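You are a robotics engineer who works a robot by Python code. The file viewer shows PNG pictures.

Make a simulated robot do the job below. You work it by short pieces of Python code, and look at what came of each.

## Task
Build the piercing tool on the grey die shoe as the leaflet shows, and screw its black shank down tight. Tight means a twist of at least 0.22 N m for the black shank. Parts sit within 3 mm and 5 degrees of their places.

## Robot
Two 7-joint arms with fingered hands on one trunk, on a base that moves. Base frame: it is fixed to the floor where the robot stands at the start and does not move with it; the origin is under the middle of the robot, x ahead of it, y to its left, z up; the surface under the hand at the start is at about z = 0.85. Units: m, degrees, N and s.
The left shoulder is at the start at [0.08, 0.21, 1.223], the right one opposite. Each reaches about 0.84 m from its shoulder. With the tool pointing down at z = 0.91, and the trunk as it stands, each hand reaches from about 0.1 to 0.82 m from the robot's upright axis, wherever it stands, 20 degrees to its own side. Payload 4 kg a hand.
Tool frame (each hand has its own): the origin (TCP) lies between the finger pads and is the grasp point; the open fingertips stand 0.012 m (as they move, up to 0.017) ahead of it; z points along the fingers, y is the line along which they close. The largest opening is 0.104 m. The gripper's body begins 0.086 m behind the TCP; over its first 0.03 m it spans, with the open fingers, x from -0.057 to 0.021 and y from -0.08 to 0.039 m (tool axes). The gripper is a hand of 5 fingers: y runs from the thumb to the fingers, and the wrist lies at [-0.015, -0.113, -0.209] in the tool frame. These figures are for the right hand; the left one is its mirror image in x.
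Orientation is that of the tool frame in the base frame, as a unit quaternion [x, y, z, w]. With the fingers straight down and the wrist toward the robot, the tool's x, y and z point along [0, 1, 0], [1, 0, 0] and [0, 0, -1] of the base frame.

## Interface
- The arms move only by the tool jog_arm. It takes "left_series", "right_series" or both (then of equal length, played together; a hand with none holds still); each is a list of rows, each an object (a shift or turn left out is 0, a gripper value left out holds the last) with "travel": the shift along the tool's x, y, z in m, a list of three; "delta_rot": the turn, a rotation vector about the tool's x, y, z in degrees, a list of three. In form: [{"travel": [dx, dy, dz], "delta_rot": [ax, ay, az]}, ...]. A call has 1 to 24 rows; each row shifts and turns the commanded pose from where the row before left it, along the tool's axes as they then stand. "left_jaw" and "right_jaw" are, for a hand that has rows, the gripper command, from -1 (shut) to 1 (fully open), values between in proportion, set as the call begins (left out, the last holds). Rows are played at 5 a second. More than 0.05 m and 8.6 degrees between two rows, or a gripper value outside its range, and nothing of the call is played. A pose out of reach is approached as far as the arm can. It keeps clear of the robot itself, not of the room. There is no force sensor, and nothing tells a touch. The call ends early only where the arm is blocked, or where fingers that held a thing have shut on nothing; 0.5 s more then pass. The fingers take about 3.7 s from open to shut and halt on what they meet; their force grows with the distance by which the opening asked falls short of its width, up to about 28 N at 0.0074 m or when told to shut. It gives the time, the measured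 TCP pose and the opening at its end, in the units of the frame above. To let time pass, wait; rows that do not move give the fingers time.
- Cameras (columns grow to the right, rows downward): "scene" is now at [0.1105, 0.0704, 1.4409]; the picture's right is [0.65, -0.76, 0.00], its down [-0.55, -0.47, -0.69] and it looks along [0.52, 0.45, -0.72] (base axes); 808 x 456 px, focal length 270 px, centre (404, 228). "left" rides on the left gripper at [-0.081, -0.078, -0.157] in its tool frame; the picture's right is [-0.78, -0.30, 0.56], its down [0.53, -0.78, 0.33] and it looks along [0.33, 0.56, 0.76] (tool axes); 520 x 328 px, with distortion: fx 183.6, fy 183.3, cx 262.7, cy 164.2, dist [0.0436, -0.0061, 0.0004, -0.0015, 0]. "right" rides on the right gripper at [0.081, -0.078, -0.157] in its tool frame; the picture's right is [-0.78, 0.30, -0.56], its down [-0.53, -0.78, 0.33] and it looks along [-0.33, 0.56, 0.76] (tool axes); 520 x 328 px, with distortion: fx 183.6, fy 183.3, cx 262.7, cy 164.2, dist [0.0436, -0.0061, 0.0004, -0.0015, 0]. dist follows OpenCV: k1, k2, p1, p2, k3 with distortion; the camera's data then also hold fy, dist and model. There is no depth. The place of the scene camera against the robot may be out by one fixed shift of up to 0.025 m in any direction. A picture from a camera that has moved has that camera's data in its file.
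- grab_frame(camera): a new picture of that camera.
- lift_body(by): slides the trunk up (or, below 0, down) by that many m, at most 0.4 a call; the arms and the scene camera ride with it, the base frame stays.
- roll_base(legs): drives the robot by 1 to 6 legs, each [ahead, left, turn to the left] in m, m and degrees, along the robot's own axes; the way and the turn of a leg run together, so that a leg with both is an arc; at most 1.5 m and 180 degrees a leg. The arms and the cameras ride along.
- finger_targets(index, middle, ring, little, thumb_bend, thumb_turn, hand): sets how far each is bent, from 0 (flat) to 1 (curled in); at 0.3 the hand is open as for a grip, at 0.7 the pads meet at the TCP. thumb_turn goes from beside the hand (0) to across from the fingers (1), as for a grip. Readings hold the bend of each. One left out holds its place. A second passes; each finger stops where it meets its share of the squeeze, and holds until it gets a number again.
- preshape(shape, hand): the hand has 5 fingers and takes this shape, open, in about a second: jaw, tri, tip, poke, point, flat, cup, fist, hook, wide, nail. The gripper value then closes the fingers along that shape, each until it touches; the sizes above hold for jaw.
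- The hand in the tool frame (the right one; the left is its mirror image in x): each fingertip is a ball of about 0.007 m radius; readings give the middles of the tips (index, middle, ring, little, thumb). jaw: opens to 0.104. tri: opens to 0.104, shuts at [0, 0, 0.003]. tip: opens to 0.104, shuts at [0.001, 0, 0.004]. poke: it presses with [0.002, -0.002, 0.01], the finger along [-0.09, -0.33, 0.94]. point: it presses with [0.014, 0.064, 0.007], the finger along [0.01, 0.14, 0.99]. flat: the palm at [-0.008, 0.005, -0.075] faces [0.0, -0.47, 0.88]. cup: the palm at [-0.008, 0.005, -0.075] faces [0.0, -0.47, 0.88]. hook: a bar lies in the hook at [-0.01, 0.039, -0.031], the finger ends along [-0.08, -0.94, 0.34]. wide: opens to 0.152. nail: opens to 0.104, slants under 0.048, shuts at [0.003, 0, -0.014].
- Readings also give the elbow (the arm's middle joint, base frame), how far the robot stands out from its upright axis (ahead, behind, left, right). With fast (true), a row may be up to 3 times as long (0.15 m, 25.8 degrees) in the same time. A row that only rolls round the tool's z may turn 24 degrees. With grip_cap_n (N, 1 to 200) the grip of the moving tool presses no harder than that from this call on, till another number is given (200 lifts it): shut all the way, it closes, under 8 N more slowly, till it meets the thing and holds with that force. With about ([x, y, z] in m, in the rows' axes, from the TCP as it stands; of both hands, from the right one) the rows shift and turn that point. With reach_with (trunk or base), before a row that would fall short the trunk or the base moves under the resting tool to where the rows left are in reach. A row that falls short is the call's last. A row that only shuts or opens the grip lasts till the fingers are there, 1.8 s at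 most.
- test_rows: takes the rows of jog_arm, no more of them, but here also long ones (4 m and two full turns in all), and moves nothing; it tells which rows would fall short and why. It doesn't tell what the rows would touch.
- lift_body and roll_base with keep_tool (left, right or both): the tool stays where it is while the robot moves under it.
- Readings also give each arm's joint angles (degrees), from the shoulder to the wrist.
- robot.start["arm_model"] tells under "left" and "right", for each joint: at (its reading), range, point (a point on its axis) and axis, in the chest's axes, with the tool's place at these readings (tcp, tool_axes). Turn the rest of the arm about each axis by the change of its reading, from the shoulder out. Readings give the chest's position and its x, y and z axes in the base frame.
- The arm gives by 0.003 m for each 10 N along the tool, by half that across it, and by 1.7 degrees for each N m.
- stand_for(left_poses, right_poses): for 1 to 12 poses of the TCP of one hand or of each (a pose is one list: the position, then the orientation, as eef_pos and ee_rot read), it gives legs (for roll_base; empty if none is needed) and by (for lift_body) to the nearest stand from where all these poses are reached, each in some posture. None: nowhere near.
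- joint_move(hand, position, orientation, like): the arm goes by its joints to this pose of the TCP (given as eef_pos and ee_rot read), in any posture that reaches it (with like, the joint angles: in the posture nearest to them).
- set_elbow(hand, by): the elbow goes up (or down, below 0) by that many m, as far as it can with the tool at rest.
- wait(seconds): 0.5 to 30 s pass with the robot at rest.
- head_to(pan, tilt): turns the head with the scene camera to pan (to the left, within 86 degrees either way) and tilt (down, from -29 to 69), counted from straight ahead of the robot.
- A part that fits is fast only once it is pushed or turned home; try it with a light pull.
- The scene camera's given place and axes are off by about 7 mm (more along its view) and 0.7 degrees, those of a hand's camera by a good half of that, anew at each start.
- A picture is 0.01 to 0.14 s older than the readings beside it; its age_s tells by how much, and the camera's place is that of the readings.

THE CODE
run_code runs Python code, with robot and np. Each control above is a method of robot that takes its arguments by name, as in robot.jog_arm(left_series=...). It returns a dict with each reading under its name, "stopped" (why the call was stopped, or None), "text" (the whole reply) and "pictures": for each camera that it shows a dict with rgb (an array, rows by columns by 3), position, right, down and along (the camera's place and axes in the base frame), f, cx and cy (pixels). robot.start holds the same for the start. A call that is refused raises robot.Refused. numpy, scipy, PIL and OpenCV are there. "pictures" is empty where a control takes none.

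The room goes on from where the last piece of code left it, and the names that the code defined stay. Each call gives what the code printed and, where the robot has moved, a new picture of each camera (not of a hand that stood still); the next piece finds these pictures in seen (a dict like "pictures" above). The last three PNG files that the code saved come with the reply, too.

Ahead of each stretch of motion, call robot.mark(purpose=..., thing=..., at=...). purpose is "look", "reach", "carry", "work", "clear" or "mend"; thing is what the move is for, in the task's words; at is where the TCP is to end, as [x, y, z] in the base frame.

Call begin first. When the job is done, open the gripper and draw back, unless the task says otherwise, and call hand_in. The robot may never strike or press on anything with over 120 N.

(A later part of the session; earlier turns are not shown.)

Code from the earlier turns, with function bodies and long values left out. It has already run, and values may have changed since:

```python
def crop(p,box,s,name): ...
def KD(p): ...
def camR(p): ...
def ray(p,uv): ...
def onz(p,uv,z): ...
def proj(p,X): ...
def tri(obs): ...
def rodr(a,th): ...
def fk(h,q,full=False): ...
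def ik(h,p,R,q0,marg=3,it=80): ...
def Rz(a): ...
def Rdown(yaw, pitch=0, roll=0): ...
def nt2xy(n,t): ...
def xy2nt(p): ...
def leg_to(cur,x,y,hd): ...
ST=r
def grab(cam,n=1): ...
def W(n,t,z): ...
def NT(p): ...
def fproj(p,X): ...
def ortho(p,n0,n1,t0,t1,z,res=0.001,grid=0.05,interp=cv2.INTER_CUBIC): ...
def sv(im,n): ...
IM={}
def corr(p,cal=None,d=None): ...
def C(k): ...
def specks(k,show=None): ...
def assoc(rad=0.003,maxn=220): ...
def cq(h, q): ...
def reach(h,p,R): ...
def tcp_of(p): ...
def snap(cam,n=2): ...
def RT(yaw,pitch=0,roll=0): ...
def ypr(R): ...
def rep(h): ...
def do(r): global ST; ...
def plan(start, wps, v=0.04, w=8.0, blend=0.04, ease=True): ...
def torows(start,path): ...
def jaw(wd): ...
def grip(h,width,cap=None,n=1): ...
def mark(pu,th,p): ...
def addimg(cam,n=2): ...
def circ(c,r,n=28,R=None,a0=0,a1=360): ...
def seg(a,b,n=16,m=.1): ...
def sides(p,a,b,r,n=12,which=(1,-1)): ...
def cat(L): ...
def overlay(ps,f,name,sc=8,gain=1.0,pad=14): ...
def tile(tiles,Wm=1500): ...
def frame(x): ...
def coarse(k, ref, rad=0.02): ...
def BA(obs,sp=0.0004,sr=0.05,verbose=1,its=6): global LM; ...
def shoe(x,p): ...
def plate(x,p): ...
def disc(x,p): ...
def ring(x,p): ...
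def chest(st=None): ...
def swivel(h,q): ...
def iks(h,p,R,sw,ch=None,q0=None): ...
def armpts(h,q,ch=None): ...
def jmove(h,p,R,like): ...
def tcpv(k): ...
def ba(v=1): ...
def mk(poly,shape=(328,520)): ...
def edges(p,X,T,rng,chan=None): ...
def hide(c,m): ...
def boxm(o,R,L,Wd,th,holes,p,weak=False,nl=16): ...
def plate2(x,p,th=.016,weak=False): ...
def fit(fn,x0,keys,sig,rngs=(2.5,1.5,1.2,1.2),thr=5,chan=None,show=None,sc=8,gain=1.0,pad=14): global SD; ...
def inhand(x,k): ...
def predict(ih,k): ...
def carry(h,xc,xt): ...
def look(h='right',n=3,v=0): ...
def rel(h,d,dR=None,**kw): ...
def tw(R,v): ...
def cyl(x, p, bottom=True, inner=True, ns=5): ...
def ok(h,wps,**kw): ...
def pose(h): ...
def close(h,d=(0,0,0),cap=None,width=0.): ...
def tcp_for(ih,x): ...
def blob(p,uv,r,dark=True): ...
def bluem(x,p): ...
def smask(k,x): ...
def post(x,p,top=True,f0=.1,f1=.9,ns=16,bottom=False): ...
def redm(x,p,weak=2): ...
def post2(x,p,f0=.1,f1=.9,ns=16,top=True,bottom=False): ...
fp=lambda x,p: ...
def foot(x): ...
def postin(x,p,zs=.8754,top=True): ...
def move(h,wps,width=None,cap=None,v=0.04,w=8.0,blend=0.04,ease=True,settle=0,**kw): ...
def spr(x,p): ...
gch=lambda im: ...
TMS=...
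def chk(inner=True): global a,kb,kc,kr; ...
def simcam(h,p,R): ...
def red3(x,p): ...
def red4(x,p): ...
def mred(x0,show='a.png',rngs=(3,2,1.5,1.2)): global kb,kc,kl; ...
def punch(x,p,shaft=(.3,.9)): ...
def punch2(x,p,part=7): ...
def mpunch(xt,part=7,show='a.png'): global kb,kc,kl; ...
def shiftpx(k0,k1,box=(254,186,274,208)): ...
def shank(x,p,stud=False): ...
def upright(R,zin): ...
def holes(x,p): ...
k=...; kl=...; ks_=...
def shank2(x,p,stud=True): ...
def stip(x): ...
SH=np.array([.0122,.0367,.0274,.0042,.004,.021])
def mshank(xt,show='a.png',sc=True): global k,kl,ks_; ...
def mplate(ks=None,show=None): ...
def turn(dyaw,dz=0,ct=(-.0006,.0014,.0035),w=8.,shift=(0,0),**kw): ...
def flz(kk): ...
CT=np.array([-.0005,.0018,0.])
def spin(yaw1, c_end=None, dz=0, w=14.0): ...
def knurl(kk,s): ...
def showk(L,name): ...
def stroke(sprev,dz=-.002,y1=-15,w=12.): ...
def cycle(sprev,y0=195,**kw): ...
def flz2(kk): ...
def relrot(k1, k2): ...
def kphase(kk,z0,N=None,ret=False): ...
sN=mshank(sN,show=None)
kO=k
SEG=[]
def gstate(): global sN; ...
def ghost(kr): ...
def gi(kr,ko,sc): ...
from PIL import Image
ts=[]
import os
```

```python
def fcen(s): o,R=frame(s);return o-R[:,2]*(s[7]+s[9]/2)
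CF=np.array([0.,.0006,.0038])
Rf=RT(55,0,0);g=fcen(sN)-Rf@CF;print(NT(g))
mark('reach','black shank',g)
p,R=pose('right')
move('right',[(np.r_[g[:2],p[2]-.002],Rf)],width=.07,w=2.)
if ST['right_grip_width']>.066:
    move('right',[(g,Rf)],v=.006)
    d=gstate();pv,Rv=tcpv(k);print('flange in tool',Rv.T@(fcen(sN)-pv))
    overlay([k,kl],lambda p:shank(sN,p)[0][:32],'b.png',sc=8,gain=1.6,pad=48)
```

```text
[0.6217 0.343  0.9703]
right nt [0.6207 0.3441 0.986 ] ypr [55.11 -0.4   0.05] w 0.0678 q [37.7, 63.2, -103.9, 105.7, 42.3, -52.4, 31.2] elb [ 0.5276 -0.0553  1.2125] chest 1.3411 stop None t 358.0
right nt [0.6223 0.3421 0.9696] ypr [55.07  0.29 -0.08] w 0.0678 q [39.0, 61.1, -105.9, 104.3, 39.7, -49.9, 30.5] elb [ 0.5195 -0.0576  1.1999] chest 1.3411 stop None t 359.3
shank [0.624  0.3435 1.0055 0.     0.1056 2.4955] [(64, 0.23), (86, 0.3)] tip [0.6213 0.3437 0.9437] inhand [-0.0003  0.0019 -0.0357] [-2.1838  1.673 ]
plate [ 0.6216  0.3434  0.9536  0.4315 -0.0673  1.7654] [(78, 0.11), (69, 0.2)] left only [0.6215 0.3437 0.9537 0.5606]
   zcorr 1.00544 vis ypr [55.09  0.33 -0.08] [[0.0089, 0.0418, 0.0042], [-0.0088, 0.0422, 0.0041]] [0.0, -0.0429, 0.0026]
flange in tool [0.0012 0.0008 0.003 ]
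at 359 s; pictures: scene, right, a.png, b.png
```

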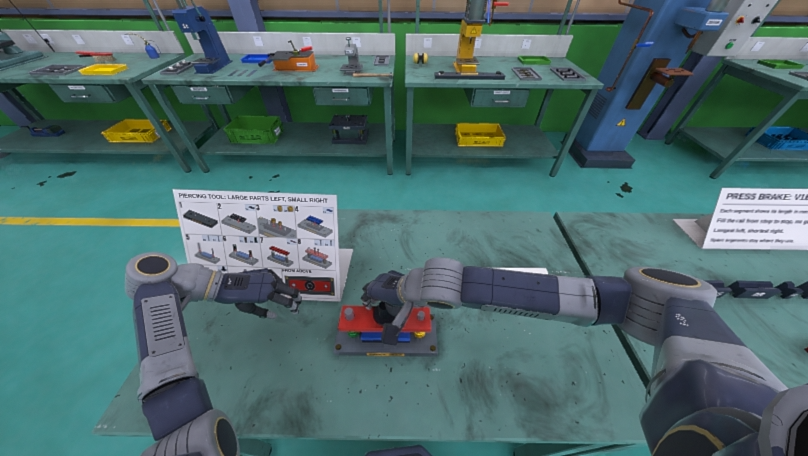

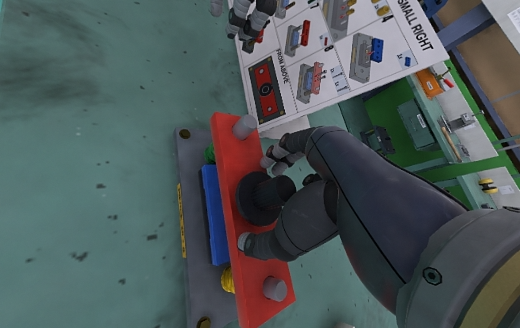

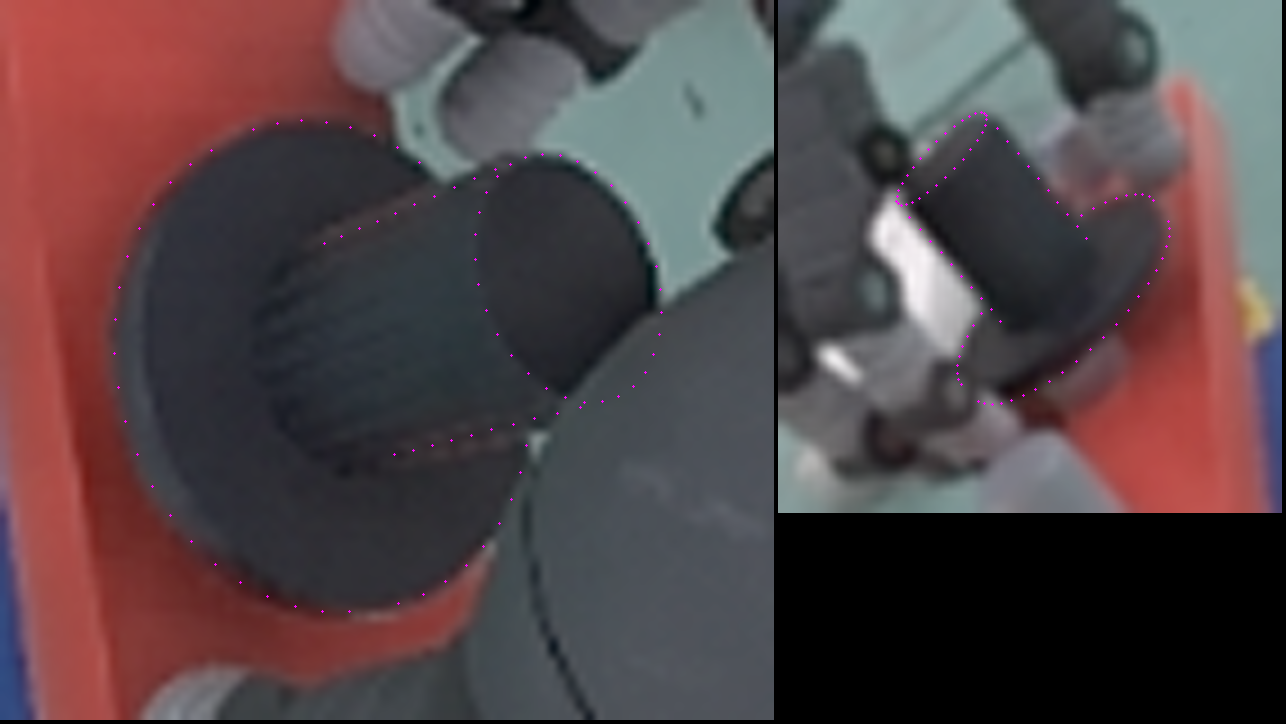

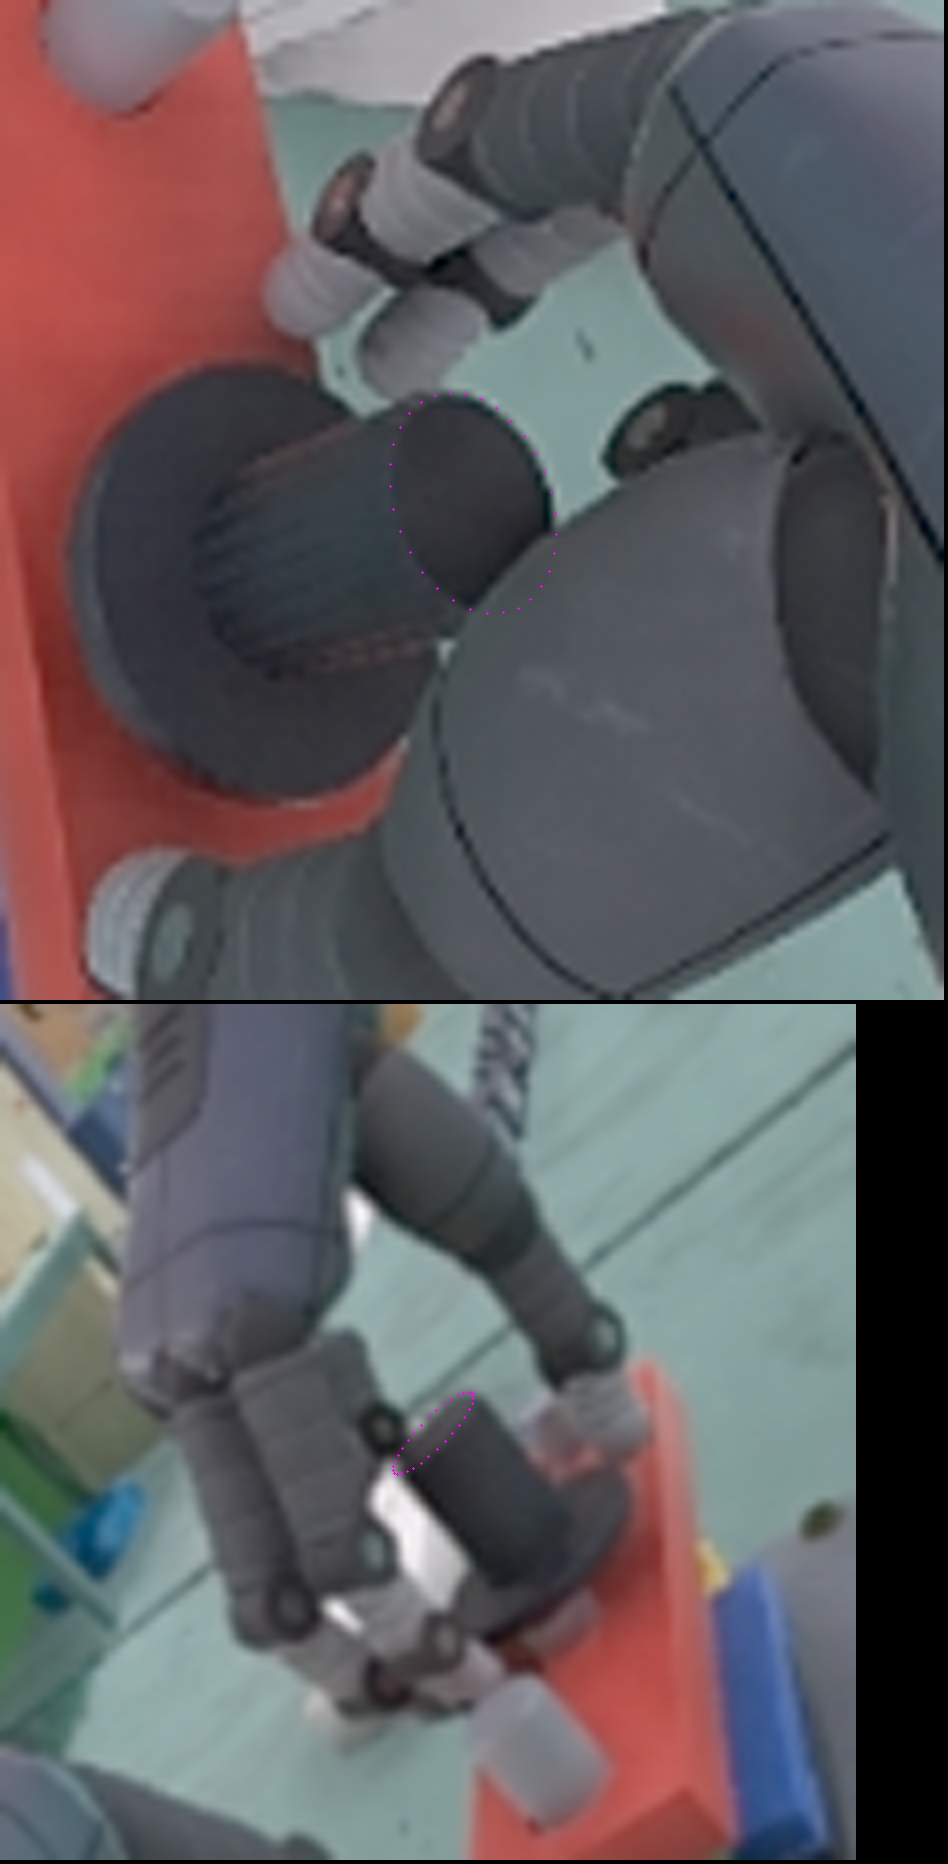

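```python
mark('work','black shank',W(.6195,.3435,.969))
SEG=[];kF0=k;sF0=sN.copy()
grip('right',0.);gstate();y_start=ypr(tcpv(k)[1])[0]
pv,Rv=tcpv(k);print('flange in tool',Rv.T@(fcen(sN)-pv))
if ST['right_grip_width']>.045:
    turn(-25,-.0012,ct=CF,w=5.,shift=(-.0025,.001));gstate();cum=25
    pv,Rv=tcpv(k);print('flange in tool',Rv.T@(fcen(sN)-pv),'lag',ypr(Rv)[0]-(y_start-cum))
showk([knurl(a,b) for a,b in SEG],'b.png')
```

```text
right nt [0.622  0.3421 0.9692] ypr [55.11  0.25 -0.02] w 0.0427 q [38.9, 61.1, -105.9, 104.3, 39.8, -49.9, 30.4] elb [ 0.5239 -0.0566  1.2013] chest 1.3411 stop None t 361.0
[[0.0093, 0.0313, 0.0035], [-0.009, 0.0311, 0.0041], [-0.0247, -0.0074, -0.0609], [-0.0357, -0.0084, -0.0665], [-0.001, -0.0315, 0.003]] [0.52, 0.52, 0.99, 1.0, 0.55, 1.0]
shank [ 0.6232  0.3438  1.0054  0.     -0.231   2.3177] [(64, 0.22), (83, 0.29)] tip [0.6207 0.3435 0.9435] inhand [ 0.0002  0.0018 -0.0359] [-1.8084  1.7912]
plate [ 0.6212  0.3435  0.9535  0.2518 -0.1062  1.1132] [(80, 0.13), (74, 0.2)] left only [0.6212 0.3437 0.9537 0.4623]
   zcorr 1.00532 vis ypr [55.15  0.28 -0.04] [[0.0093, 0.0313, 0.0035], [-0.009, 0.0311, 0.0041]] [-0.001, -0.0315, 0.003]
flange in tool [0.0015 0.0006 0.0028]
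at 361 s; pictures: scene, right, a.png, b.png
```

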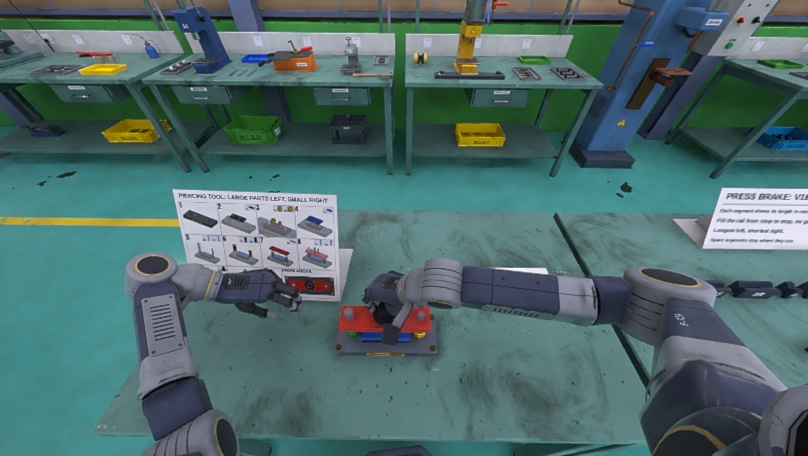

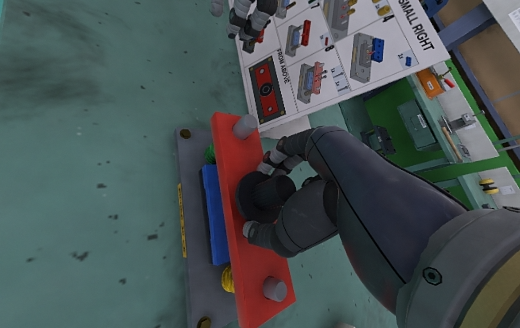

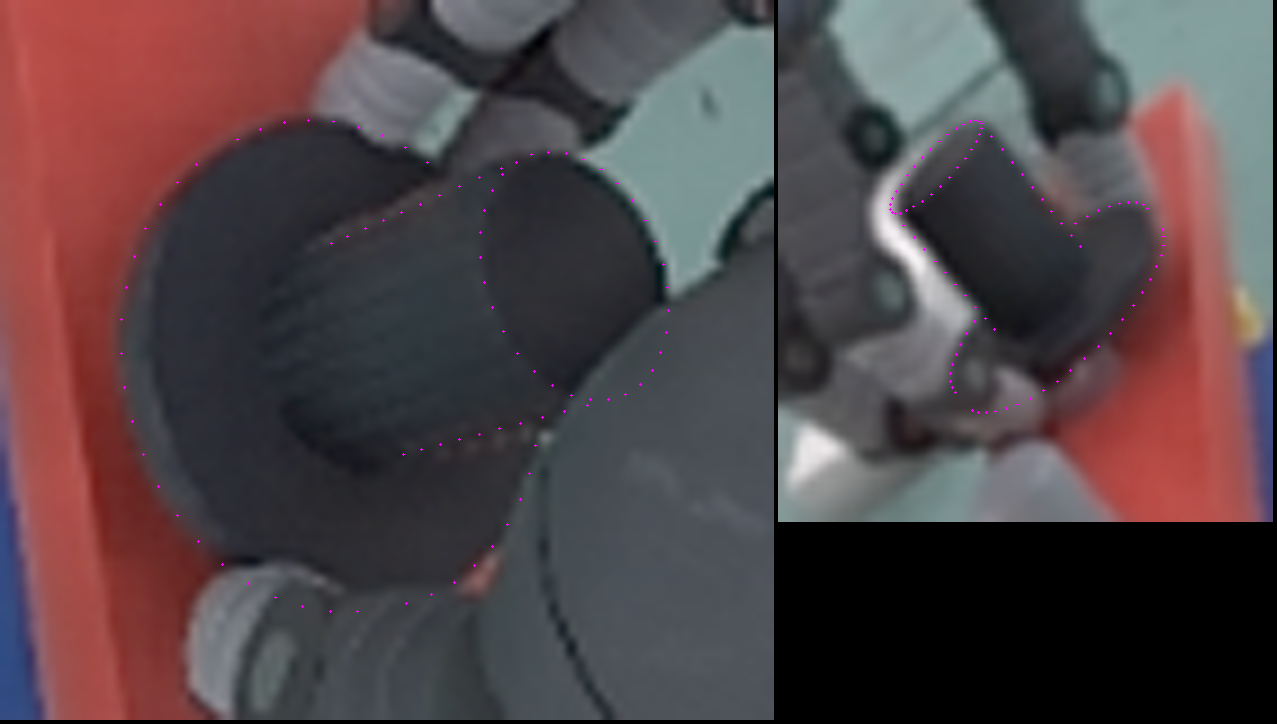

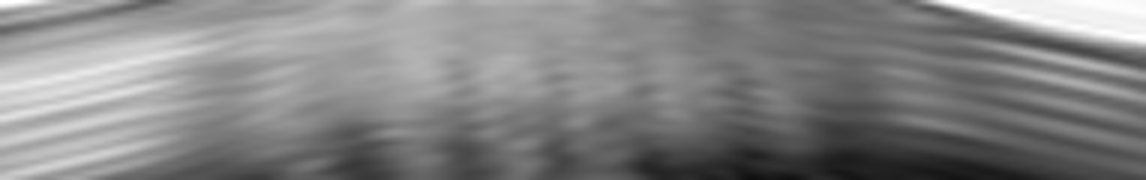

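```python
turn(-25,-.0012,ct=(.001,.0006,.003),w=5.,shift=(-.002,.0003));gstate();cum=25
pv,Rv=tcpv(k);print('flange in tool',Rv.T@(fcen(sN)-pv),'lag',ypr(Rv)[0]-(y_start-cum))
showk([knurl(a,b) for a,b in SEG],'b.png')
```

```text
right nt [0.6193 0.3461 0.969 ] ypr [30.91  0.09  0.18] w 0.0405 q [35.0, 49.7, -101.6, 107.2, 18.3, -70.0, 56.2] elb [ 0.5026 -0.0286  1.1544] chest 1.3421 stop None t 362.5
[[0.0109, 0.0292, 0.004], [-0.0098, 0.0323, 0.0037], [-0.025, -0.0037, -0.0645], [-0.0365, -0.0057, -0.0706], [-0.0041, -0.0306, 0.0035]] [0.53, 0.51, 1.0, 1.0, 0.58, 1.0]
shank [ 0.6224  0.3443  1.0055  0.     -0.7194  1.1352] [(61, 0.34), (83, 0.28)] tip [0.6212 0.3435 0.9436] inhand [-0.0028  0.0024 -0.0361] [0.1668 1.4525]
plate [ 0.621   0.3435  0.9537 -0.5836  0.0002  1.2862] [(82, 0.11), (68, 0.2)] left only [ 0.6212  0.3437  0.9536 -0.3076]
   zcorr 1.0052 vis ypr [30.9   0.11  0.13] [[0.0109, 0.0292, 0.004], [-0.0098, 0.0323, 0.0037]] [-0.0041, -0.0306, 0.0035]
flange in tool [-0.0029  0.0014  0.0027] lag 0.7417075343828792
at 363 s; pictures: scene, right, a.png, b.png
```

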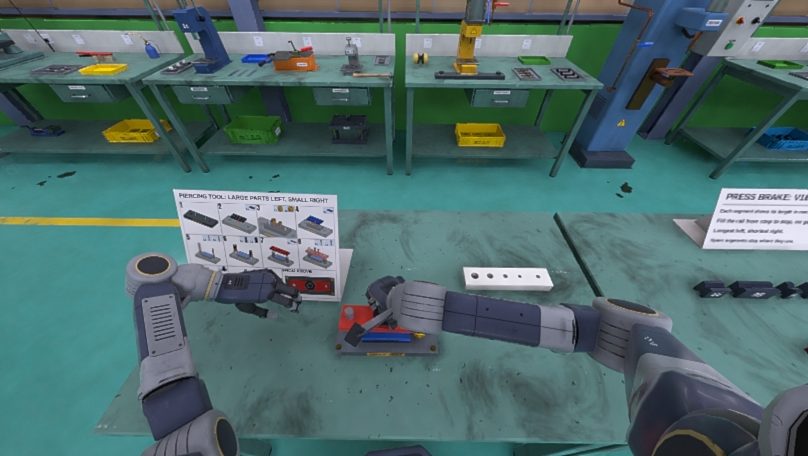

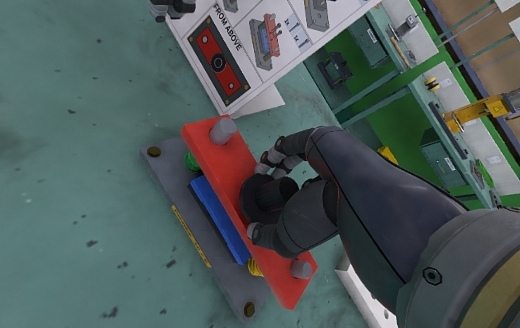

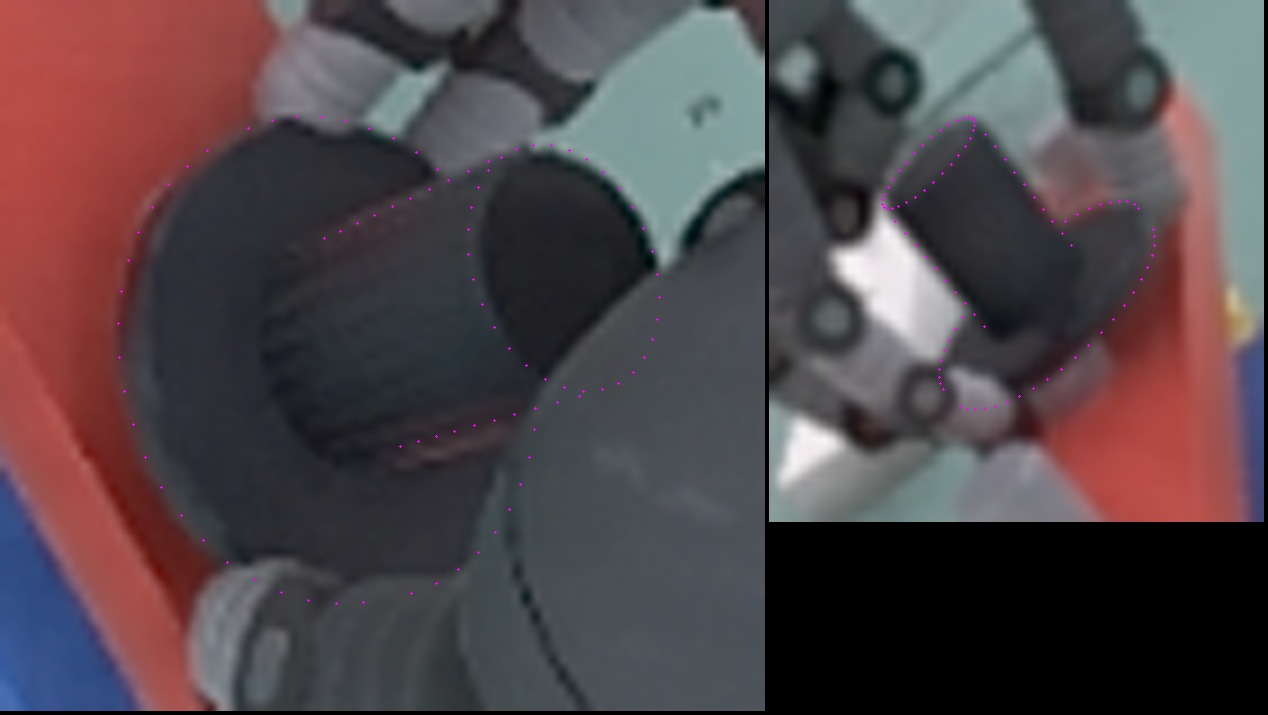

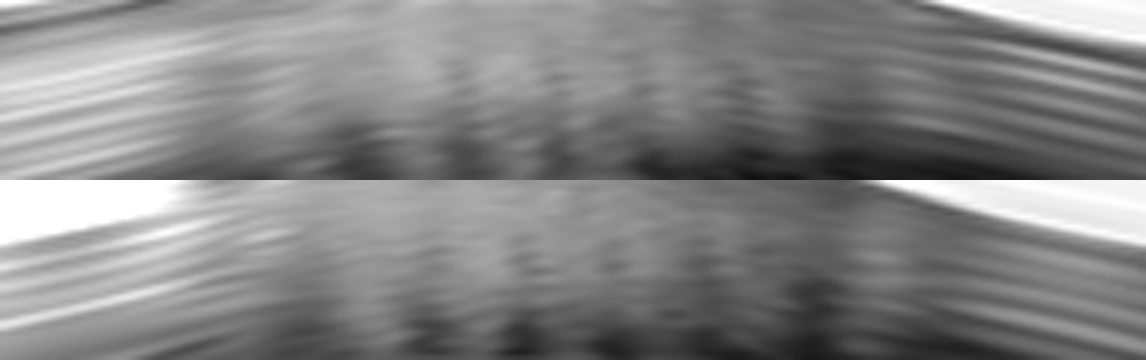

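```python
turn(-12,0,ct=(0,.001,.003),w=4.);gstate();cum+=12
pv,Rv=tcpv(k);print('flange in tool',Rv.T@(fcen(sN)-pv),'lag',ypr(Rv)[0]-(y_start-cum))
showk([knurl(a,b) for a,b in SEG],'b.png')
for a in [kF0]+[s[0] for s in SEG]: print(a,kphase(a,1.0052),kphase(a,1.0052,22),kphase(a,1.0052,24))
```

```text
right nt [0.6173 0.3538 0.9723] ypr [18.68  0.44  1.04] w 0.0311 q [30.0, 45.8, -98.2, 107.0, 11.5, -79.7, 67.7] elb [ 0.501  -0.0032  1.1347] chest 1.3421 stop None t 363.9
[[0.0081, 0.0218, 0.003], [-0.01, 0.0279, 0.0037], [-0.025, -0.0037, -0.0645], [-0.0365, -0.0057, -0.0706], [0.0192, -0.0095, -0.0017]] [0.59, 0.54, 1.0, 1.0, 0.62, 0.91]
shank [0.6206 0.3445 1.0063 0.     0.7423 0.7062] [(27, 0.21), (61, 0.43)] tip [0.6198 0.3453 0.9444] inhand [-0.0087  0.0006 -0.0344] [0.0994 0.8967]
plate [ 0.6173  0.3429  0.954   0.0268  0.1916 -3.0293] [(83, 0.12), (70, 0.2)] left only [0.6176 0.3437 0.9547 0.0391]
   zcorr 1.00571 vis ypr [18.67  0.47  1.03] [[0.0081, 0.0218, 0.003], [-0.01, 0.0279, 0.0037]] [0.0192, -0.0095, -0.0017]
flange in tool [-0.0088  0.      0.0044] lag 0.5139723665420775
r318 {16: 21.0, 18: 12.0, 20: 12.0, 22: 30.0, 24: 30.0, 26: 17.0, 28: 7.0, 30: 4.0} (np.float64(0.6), np.float64(30.0)) (np.float64(1.2), np.float64(30.0))
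r321 {16: 19.0, 18: 10.0, 20: 15.0, 22: 33.0, 24: 34.0, 26: 24.0, 28: 12.0, 30: 5.0} (np.float64(12.3), np.float64(33.0)) (np.float64(12.2), np.float64(34.0))
r324 {16: 22.0, 18: 13.0, 20: 11.0, 22: 24.0, 24: 19.0, 26: 7.0, 28: 3.0, 30: 3.0} (np.float64(14.9), np.float64(24.0)) (np.float64(12.3), np.float64(19.0))
r327 {16: 33.0, 18: 11.0, 20: 37.0, 22: 46.0, 24: 36.0, 26: 25.0, 28: 28.0, 30: 30.0} (np.float64(1.4), np.float64(46.0)) (np.float64(12.7), np.float64(36.0))
at 364 s; pictures: scene, right, a.png, b.png
```

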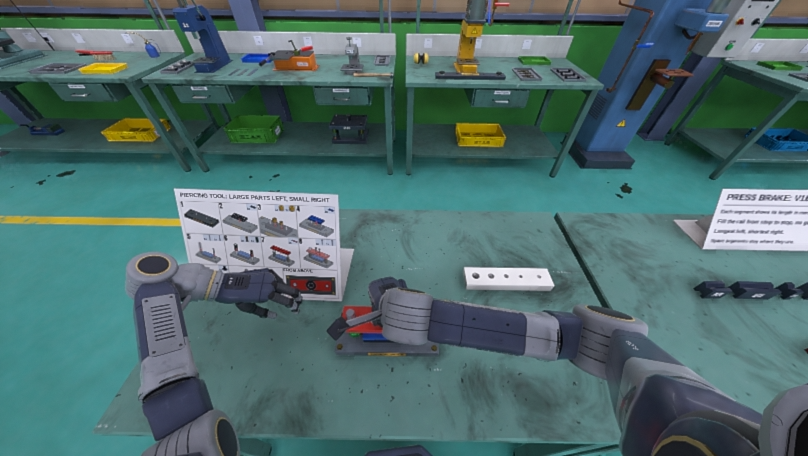

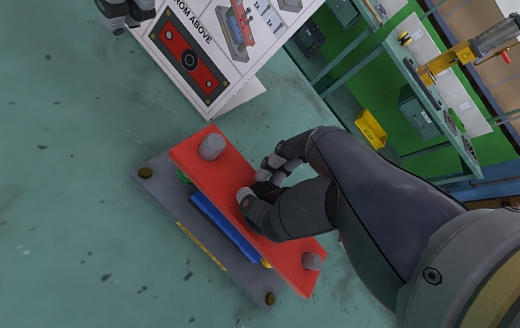

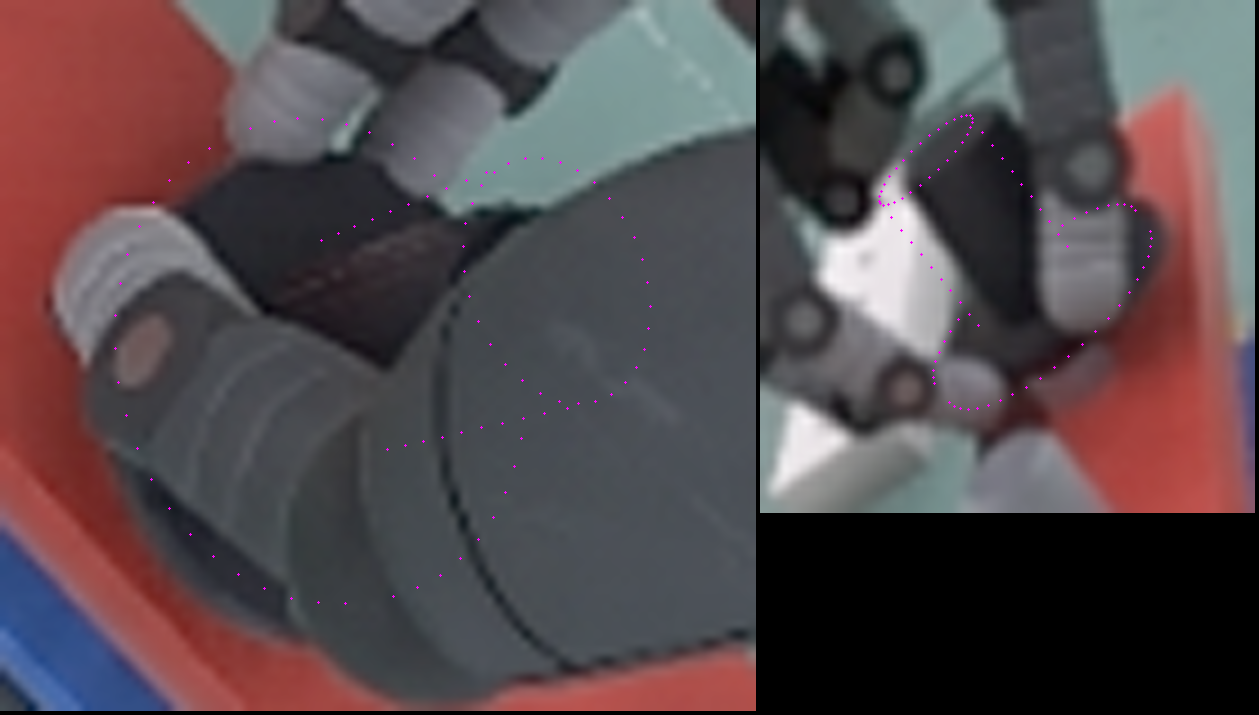

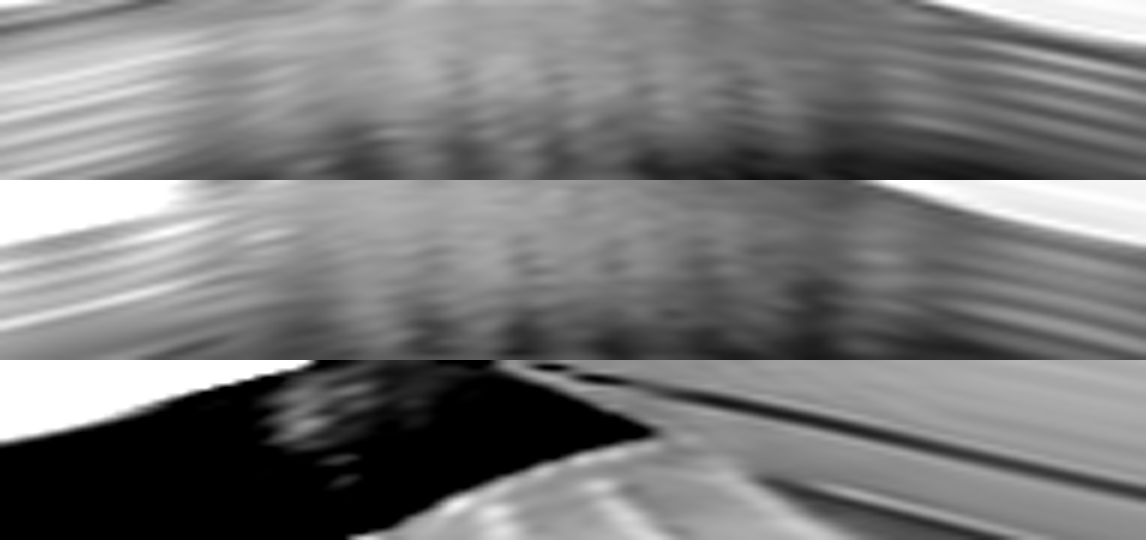

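```python
mark('mend','black shank',W(.619,.344,.969))
grip('right',.068)
kl=addimg('left',3);k,ks_=look();IM[k]['mask']=TMS
xr=mplate([k,kl],show='b.png')
o,R=frame(xr);sN=np.r_[NT(o+R[:,2]*.052),0,xr[4:6],SH]
gstate();pv,Rv=tcpv(k);print('flange in tool',Rv.T@(fcen(sN)-pv),'lag',ypr(Rv)[0]-(y_start-cum))
```

```text
right nt [0.6192 0.3441 0.9686] ypr [17.9   0.27 -0.06] w 0.0687 q [30.3, 45.7, -98.8, 106.8, 10.9, -80.6, 67.8] elb [ 0.4995 -0.0042  1.132 ] chest 1.3421 stop None t 365.1
[[0.0092, 0.041, 0.0047], [-0.0089, 0.0406, 0.0046], [-0.0244, -0.0063, -0.0554], [-0.036, -0.0076, -0.0619], [-0.0003, -0.0427, 0.0031]] [0.43, 0.44, 0.95, 0.96, 0.44, 0.99]
plate [ 0.6185  0.3434  0.9537  0.1554 -0.1306 -1.636 ] [(72, 0.1), (67, 0.2)] left only [0.619  0.3437 0.9536 0.392 ]
shank [ 0.6176  0.3432  1.0055  0.      0.9651 -1.1348] [(58, 0.23), (85, 0.3)] tip [0.6188 0.3442 0.9437] inhand [-0.0001 -0.0012 -0.0371] [-0.6487 -1.1121]
plate [ 0.6185  0.3434  0.9537  0.1344 -0.1335 -1.8398] [(73, 0.11), (66, 0.21)] left only [0.619  0.3437 0.9535 0.3647]
   zcorr 1.00534 vis ypr [17.87  0.26 -0.08] [[0.0092, 0.041, 0.0047], [-0.0089, 0.0406, 0.0046]] [-0.0003, -0.0427, 0.0031]
flange in tool [ 0.0004 -0.0005  0.0017] lag -0.28443772991575855
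at 365 s; pictures: scene, right, b.png, a.png
```

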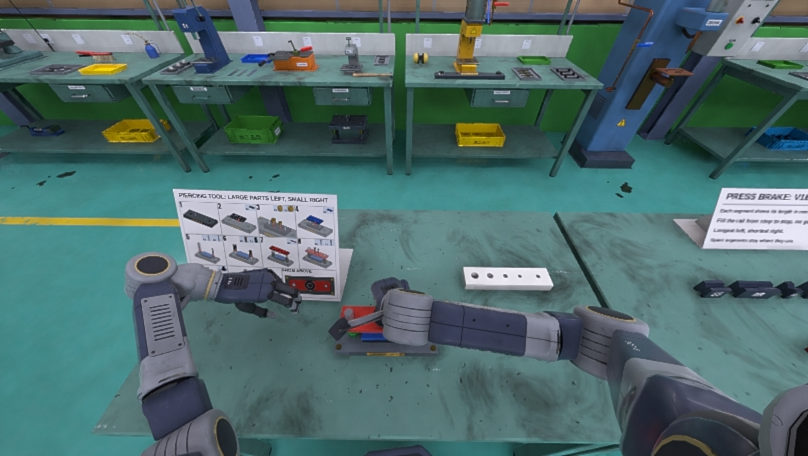

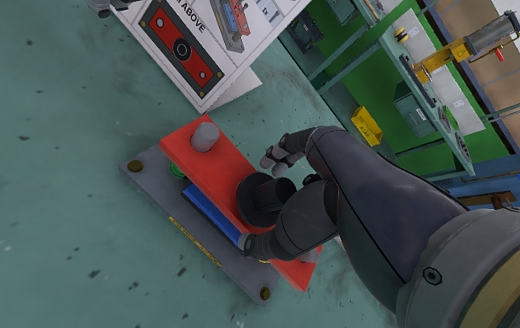

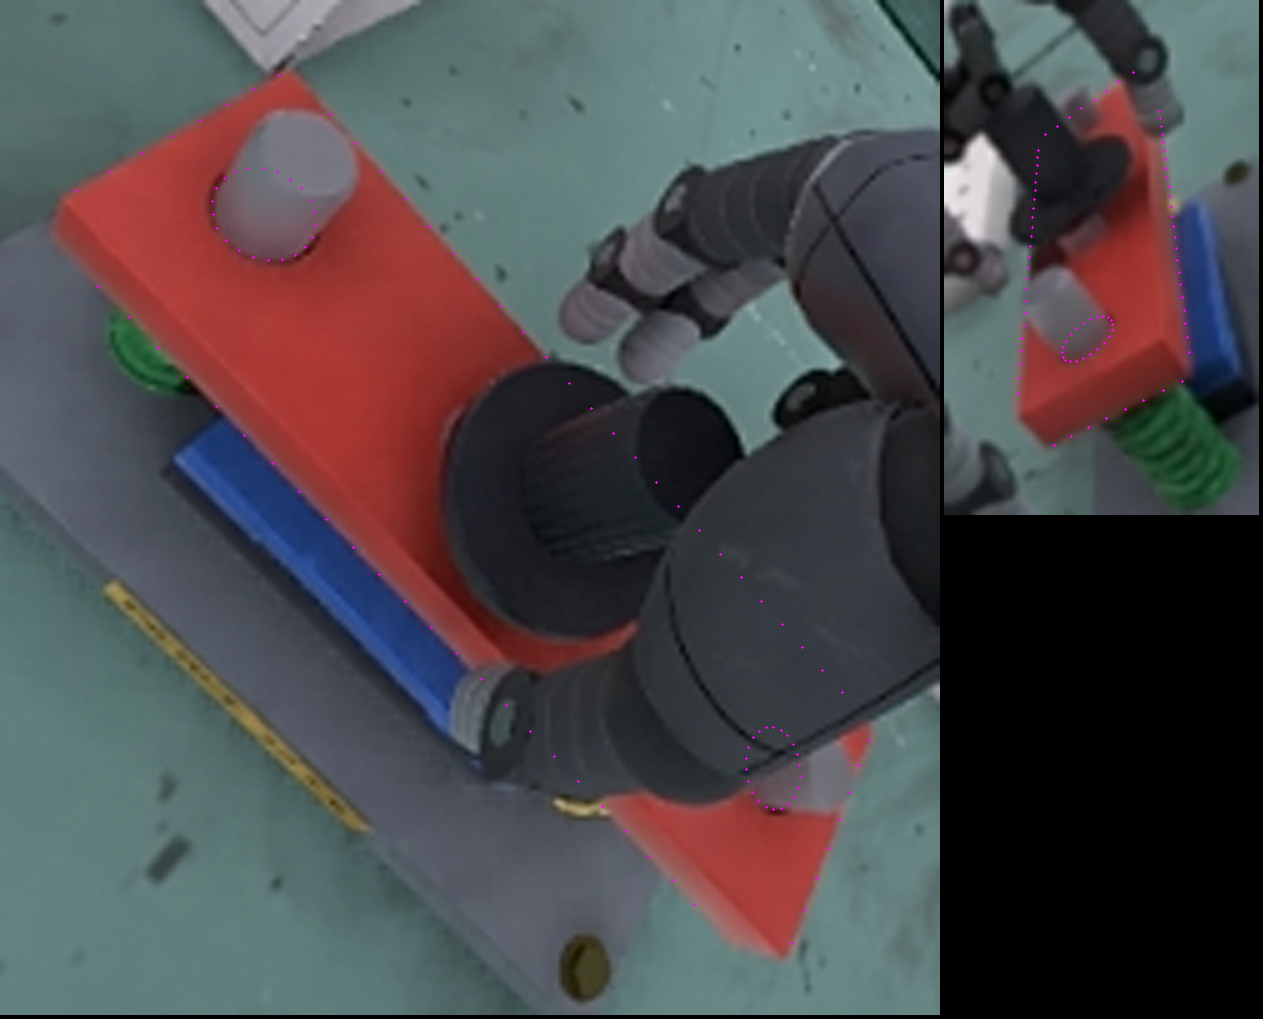

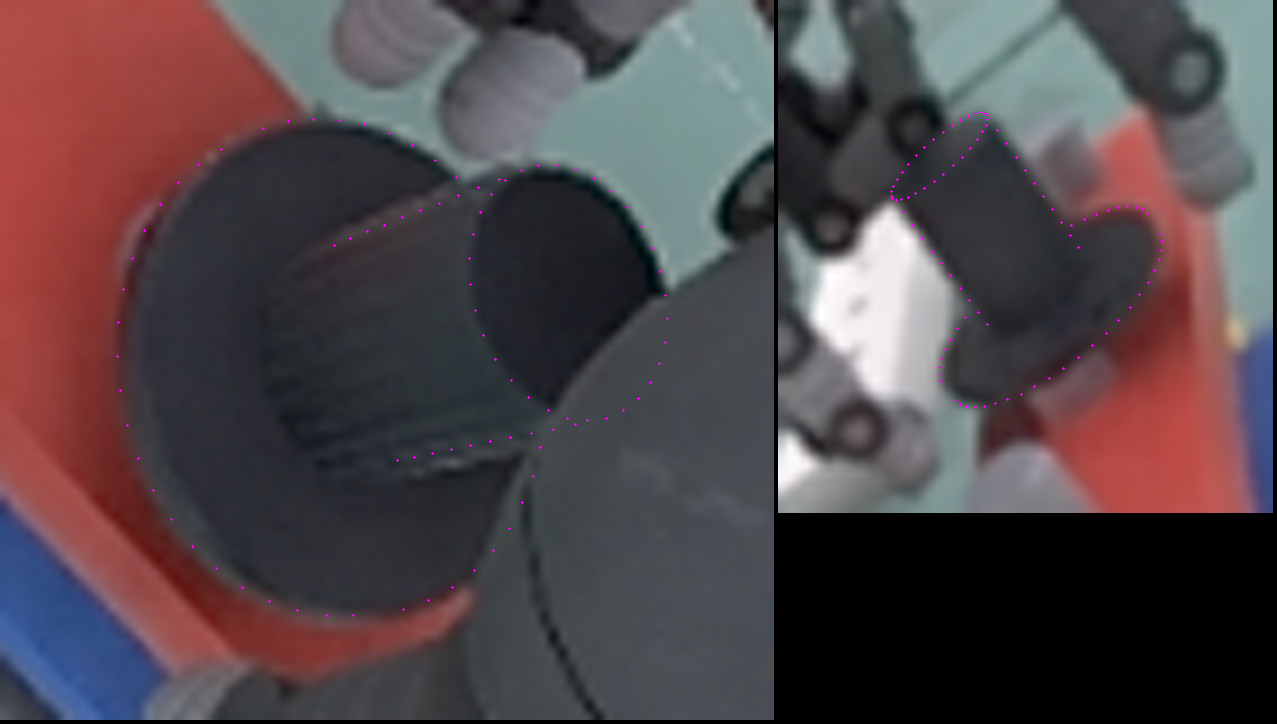

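```python
mark('work','black shank',W(.6195,.3437,.969))
kF1=k;sF1=sN.copy();SEG=[]
close('right',(.0003,0,-.0013))
gstate();pv,Rv=tcpv(k);y_start=ypr(Rv)[0];fin=Rv.T@(fcen(sN)-pv);print('flange in tool',fin)
if abs(fin[0])<.002 and abs(ST['right_fingertips'][4][1])>.028:
    turn(-12,-.001,ct=(0,.0006,.003),w=4.);gstate();cum=12
    pv,Rv=tcpv(k);print('flange in tool',Rv.T@(fcen(sN)-pv),'lag',ypr(Rv)[0]-(y_start-cum))
showk([knurl(a,b) for a,b in [(kF1,sF1)]+SEG],'b.png')
```

```text
right nt [0.6188 0.3434 0.9699] ypr [17.87  0.19 -0.07] w 0.0427 q [30.2, 45.8, -98.5, 106.9, 11.1, -81.0, 67.7] elb [ 0.4968 -0.0047  1.1315] chest 1.3425 stop None t 367.4
[[0.0106, 0.03, 0.0041], [-0.0091, 0.0317, 0.0033], [-0.0245, -0.0072, -0.0611], [-0.0358, -0.0071, -0.0663], [0.0006, -0.0317, 0.003]] [0.52, 0.52, 0.99, 0.99, 0.55, 1.0]
shank [0.6183 0.3433 1.0052 0.     0.7731 0.1674] [(60, 0.15), (82, 0.47)] tip [0.6181 0.3441 0.9433] inhand [ 0.0001 -0.0003 -0.035 ] [-0.8446  0.0923]
plate [ 0.6188  0.3436  0.9538  0.3875 -0.2931 -1.1218] [(73, 0.17), (69, 0.19)] left only [0.6194 0.3437 0.9533 0.6016]
   zcorr 1.00528 vis ypr [17.84  0.17 -0.06] [[0.0106, 0.03, 0.0041], [-0.0091, 0.0317, 0.0033]] [0.0006, -0.0317, 0.003]
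flange in tool [ 0.0007 -0.0004  0.0038]
right nt [0.6186 0.3447 0.9689] ypr [6.6  0.25 0.14] w 0.0409 q [24.4, 42.3, -94.0, 104.9, 6.3, -89.9, 76.3] elb [0.4938 0.0223 1.1216] chest 1.3418 stop None t 368.5
[[0.0108, 0.0289, 0.0039], [-0.0091, 0.0316, 0.0044], [-0.0255, -0.0052, -0.065], [-0.0369, -0.0056, -0.071], [-0.006, -0.0314, 0.0036]] [0.53, 0.52, 1.0, 1.0, 0.58, 1.0]
shank [ 0.6183  0.343   1.0053  0.      0.8263 -0.0693] [(60, 0.28), (84, 0.33)] tip [0.6184 0.3439 0.9434] inhand [-0.0018 -0.0001 -0.0356] [-0.6839  0.068 ]
plate [ 0.6191  0.3432  0.9535 -0.3164 -0.1194 -0.5541] [(56, 0.1), (67, 0.21)] left only [0.6192 0.3437 0.9538 0.0189]
   zcorr 1.00525 vis ypr [6.61 0.23 0.13] [[0.0108, 0.0289, 0.0039], [-0.0091, 0.0316, 0.0044]] [-0.006, -0.0314, 0.0036]
flange in tool [-0.0013 -0.0002  0.0032] lag 0.769401087296206
at 369 s; pictures: scene, right, a.png, b.png
```

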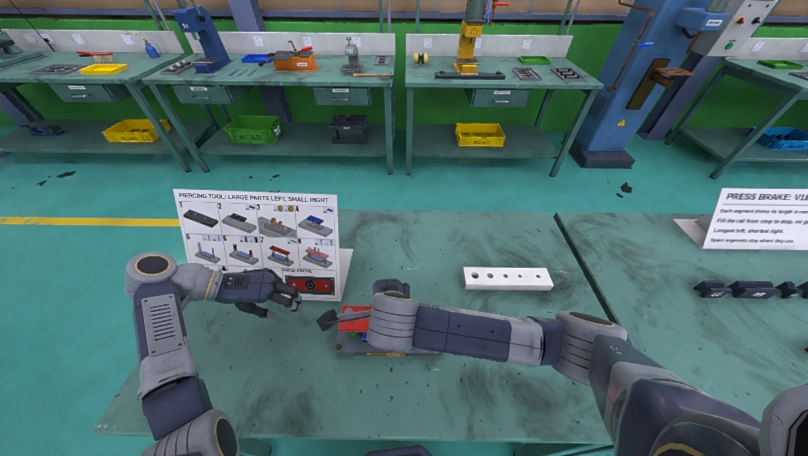

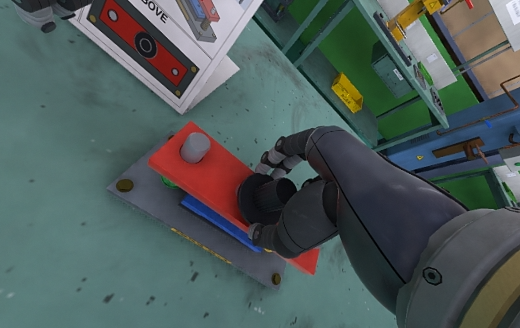

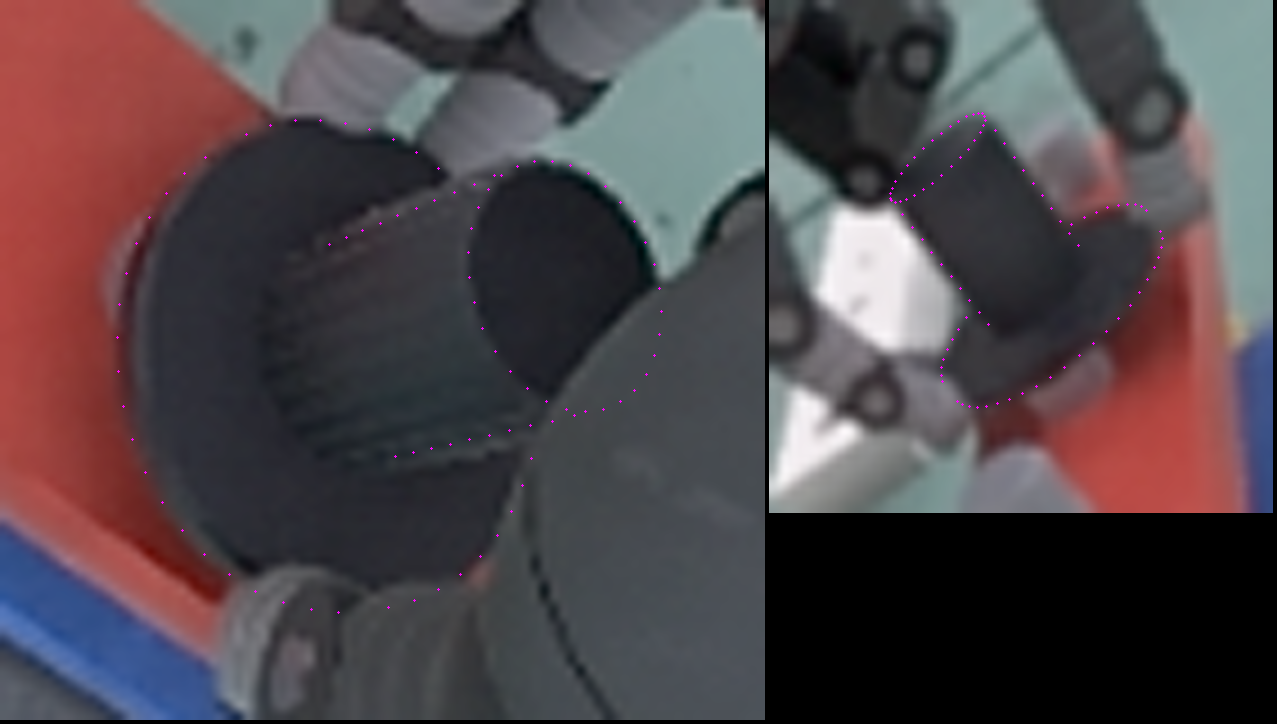

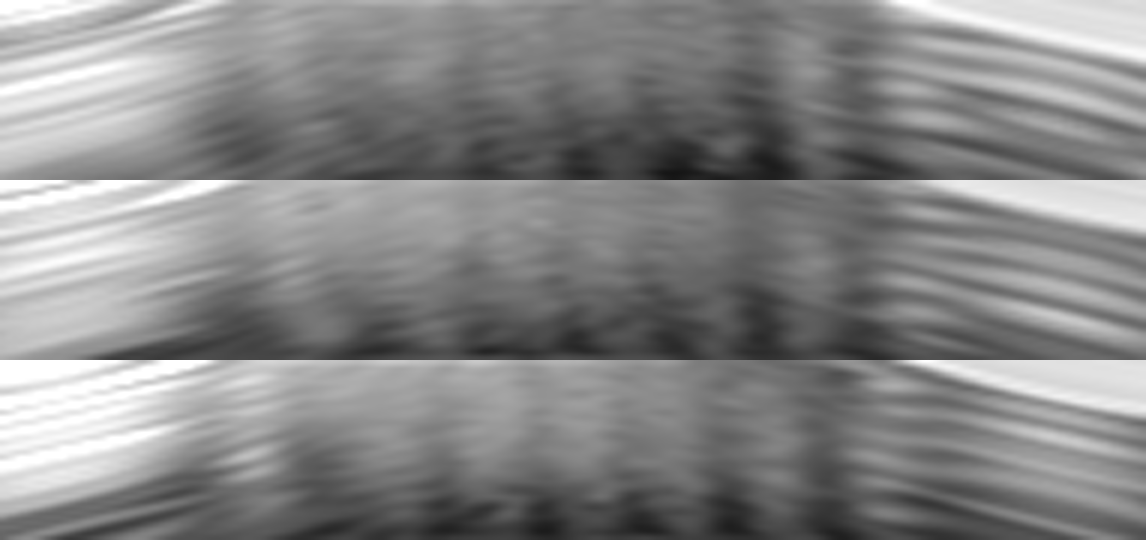

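```python
pend=W(.56,.10,1.06)
mark('clear','black shank',pend)
grip('right',.07)
gstate();pv,Rv=tcpv(k);print('flange in tool',Rv.T@(fcen(sN)-pv),'lag',ypr(Rv)[0]-(y_start-cum))
mplate([k,kl],show='b.png')
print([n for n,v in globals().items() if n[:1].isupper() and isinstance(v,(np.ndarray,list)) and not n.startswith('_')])
```

```text
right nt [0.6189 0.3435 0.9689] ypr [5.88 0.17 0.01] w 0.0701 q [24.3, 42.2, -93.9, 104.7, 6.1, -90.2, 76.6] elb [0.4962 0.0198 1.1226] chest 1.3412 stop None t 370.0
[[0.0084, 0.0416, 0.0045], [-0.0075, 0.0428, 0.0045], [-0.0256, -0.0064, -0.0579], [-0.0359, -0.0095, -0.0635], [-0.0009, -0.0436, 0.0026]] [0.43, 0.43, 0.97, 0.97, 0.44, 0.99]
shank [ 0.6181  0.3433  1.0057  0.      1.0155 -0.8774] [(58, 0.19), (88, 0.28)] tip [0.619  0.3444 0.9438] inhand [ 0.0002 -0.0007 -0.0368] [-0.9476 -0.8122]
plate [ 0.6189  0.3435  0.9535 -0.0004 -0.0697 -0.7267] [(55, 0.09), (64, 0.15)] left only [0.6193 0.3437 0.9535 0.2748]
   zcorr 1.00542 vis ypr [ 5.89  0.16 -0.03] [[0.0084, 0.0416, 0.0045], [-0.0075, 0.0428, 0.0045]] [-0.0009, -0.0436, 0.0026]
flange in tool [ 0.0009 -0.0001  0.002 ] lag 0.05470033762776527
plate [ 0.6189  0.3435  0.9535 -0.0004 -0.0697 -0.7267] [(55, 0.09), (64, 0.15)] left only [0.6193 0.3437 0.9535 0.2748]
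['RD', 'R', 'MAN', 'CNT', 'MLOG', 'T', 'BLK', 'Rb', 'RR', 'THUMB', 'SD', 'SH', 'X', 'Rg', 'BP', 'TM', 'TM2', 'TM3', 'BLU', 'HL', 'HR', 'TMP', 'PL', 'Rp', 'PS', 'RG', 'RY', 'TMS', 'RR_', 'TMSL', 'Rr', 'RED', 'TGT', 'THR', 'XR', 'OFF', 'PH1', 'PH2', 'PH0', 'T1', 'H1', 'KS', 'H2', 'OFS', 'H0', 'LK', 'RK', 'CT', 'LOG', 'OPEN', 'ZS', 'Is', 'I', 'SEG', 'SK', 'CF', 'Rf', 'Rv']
at 370 s; pictures: scene, right, a.png, b.png
```

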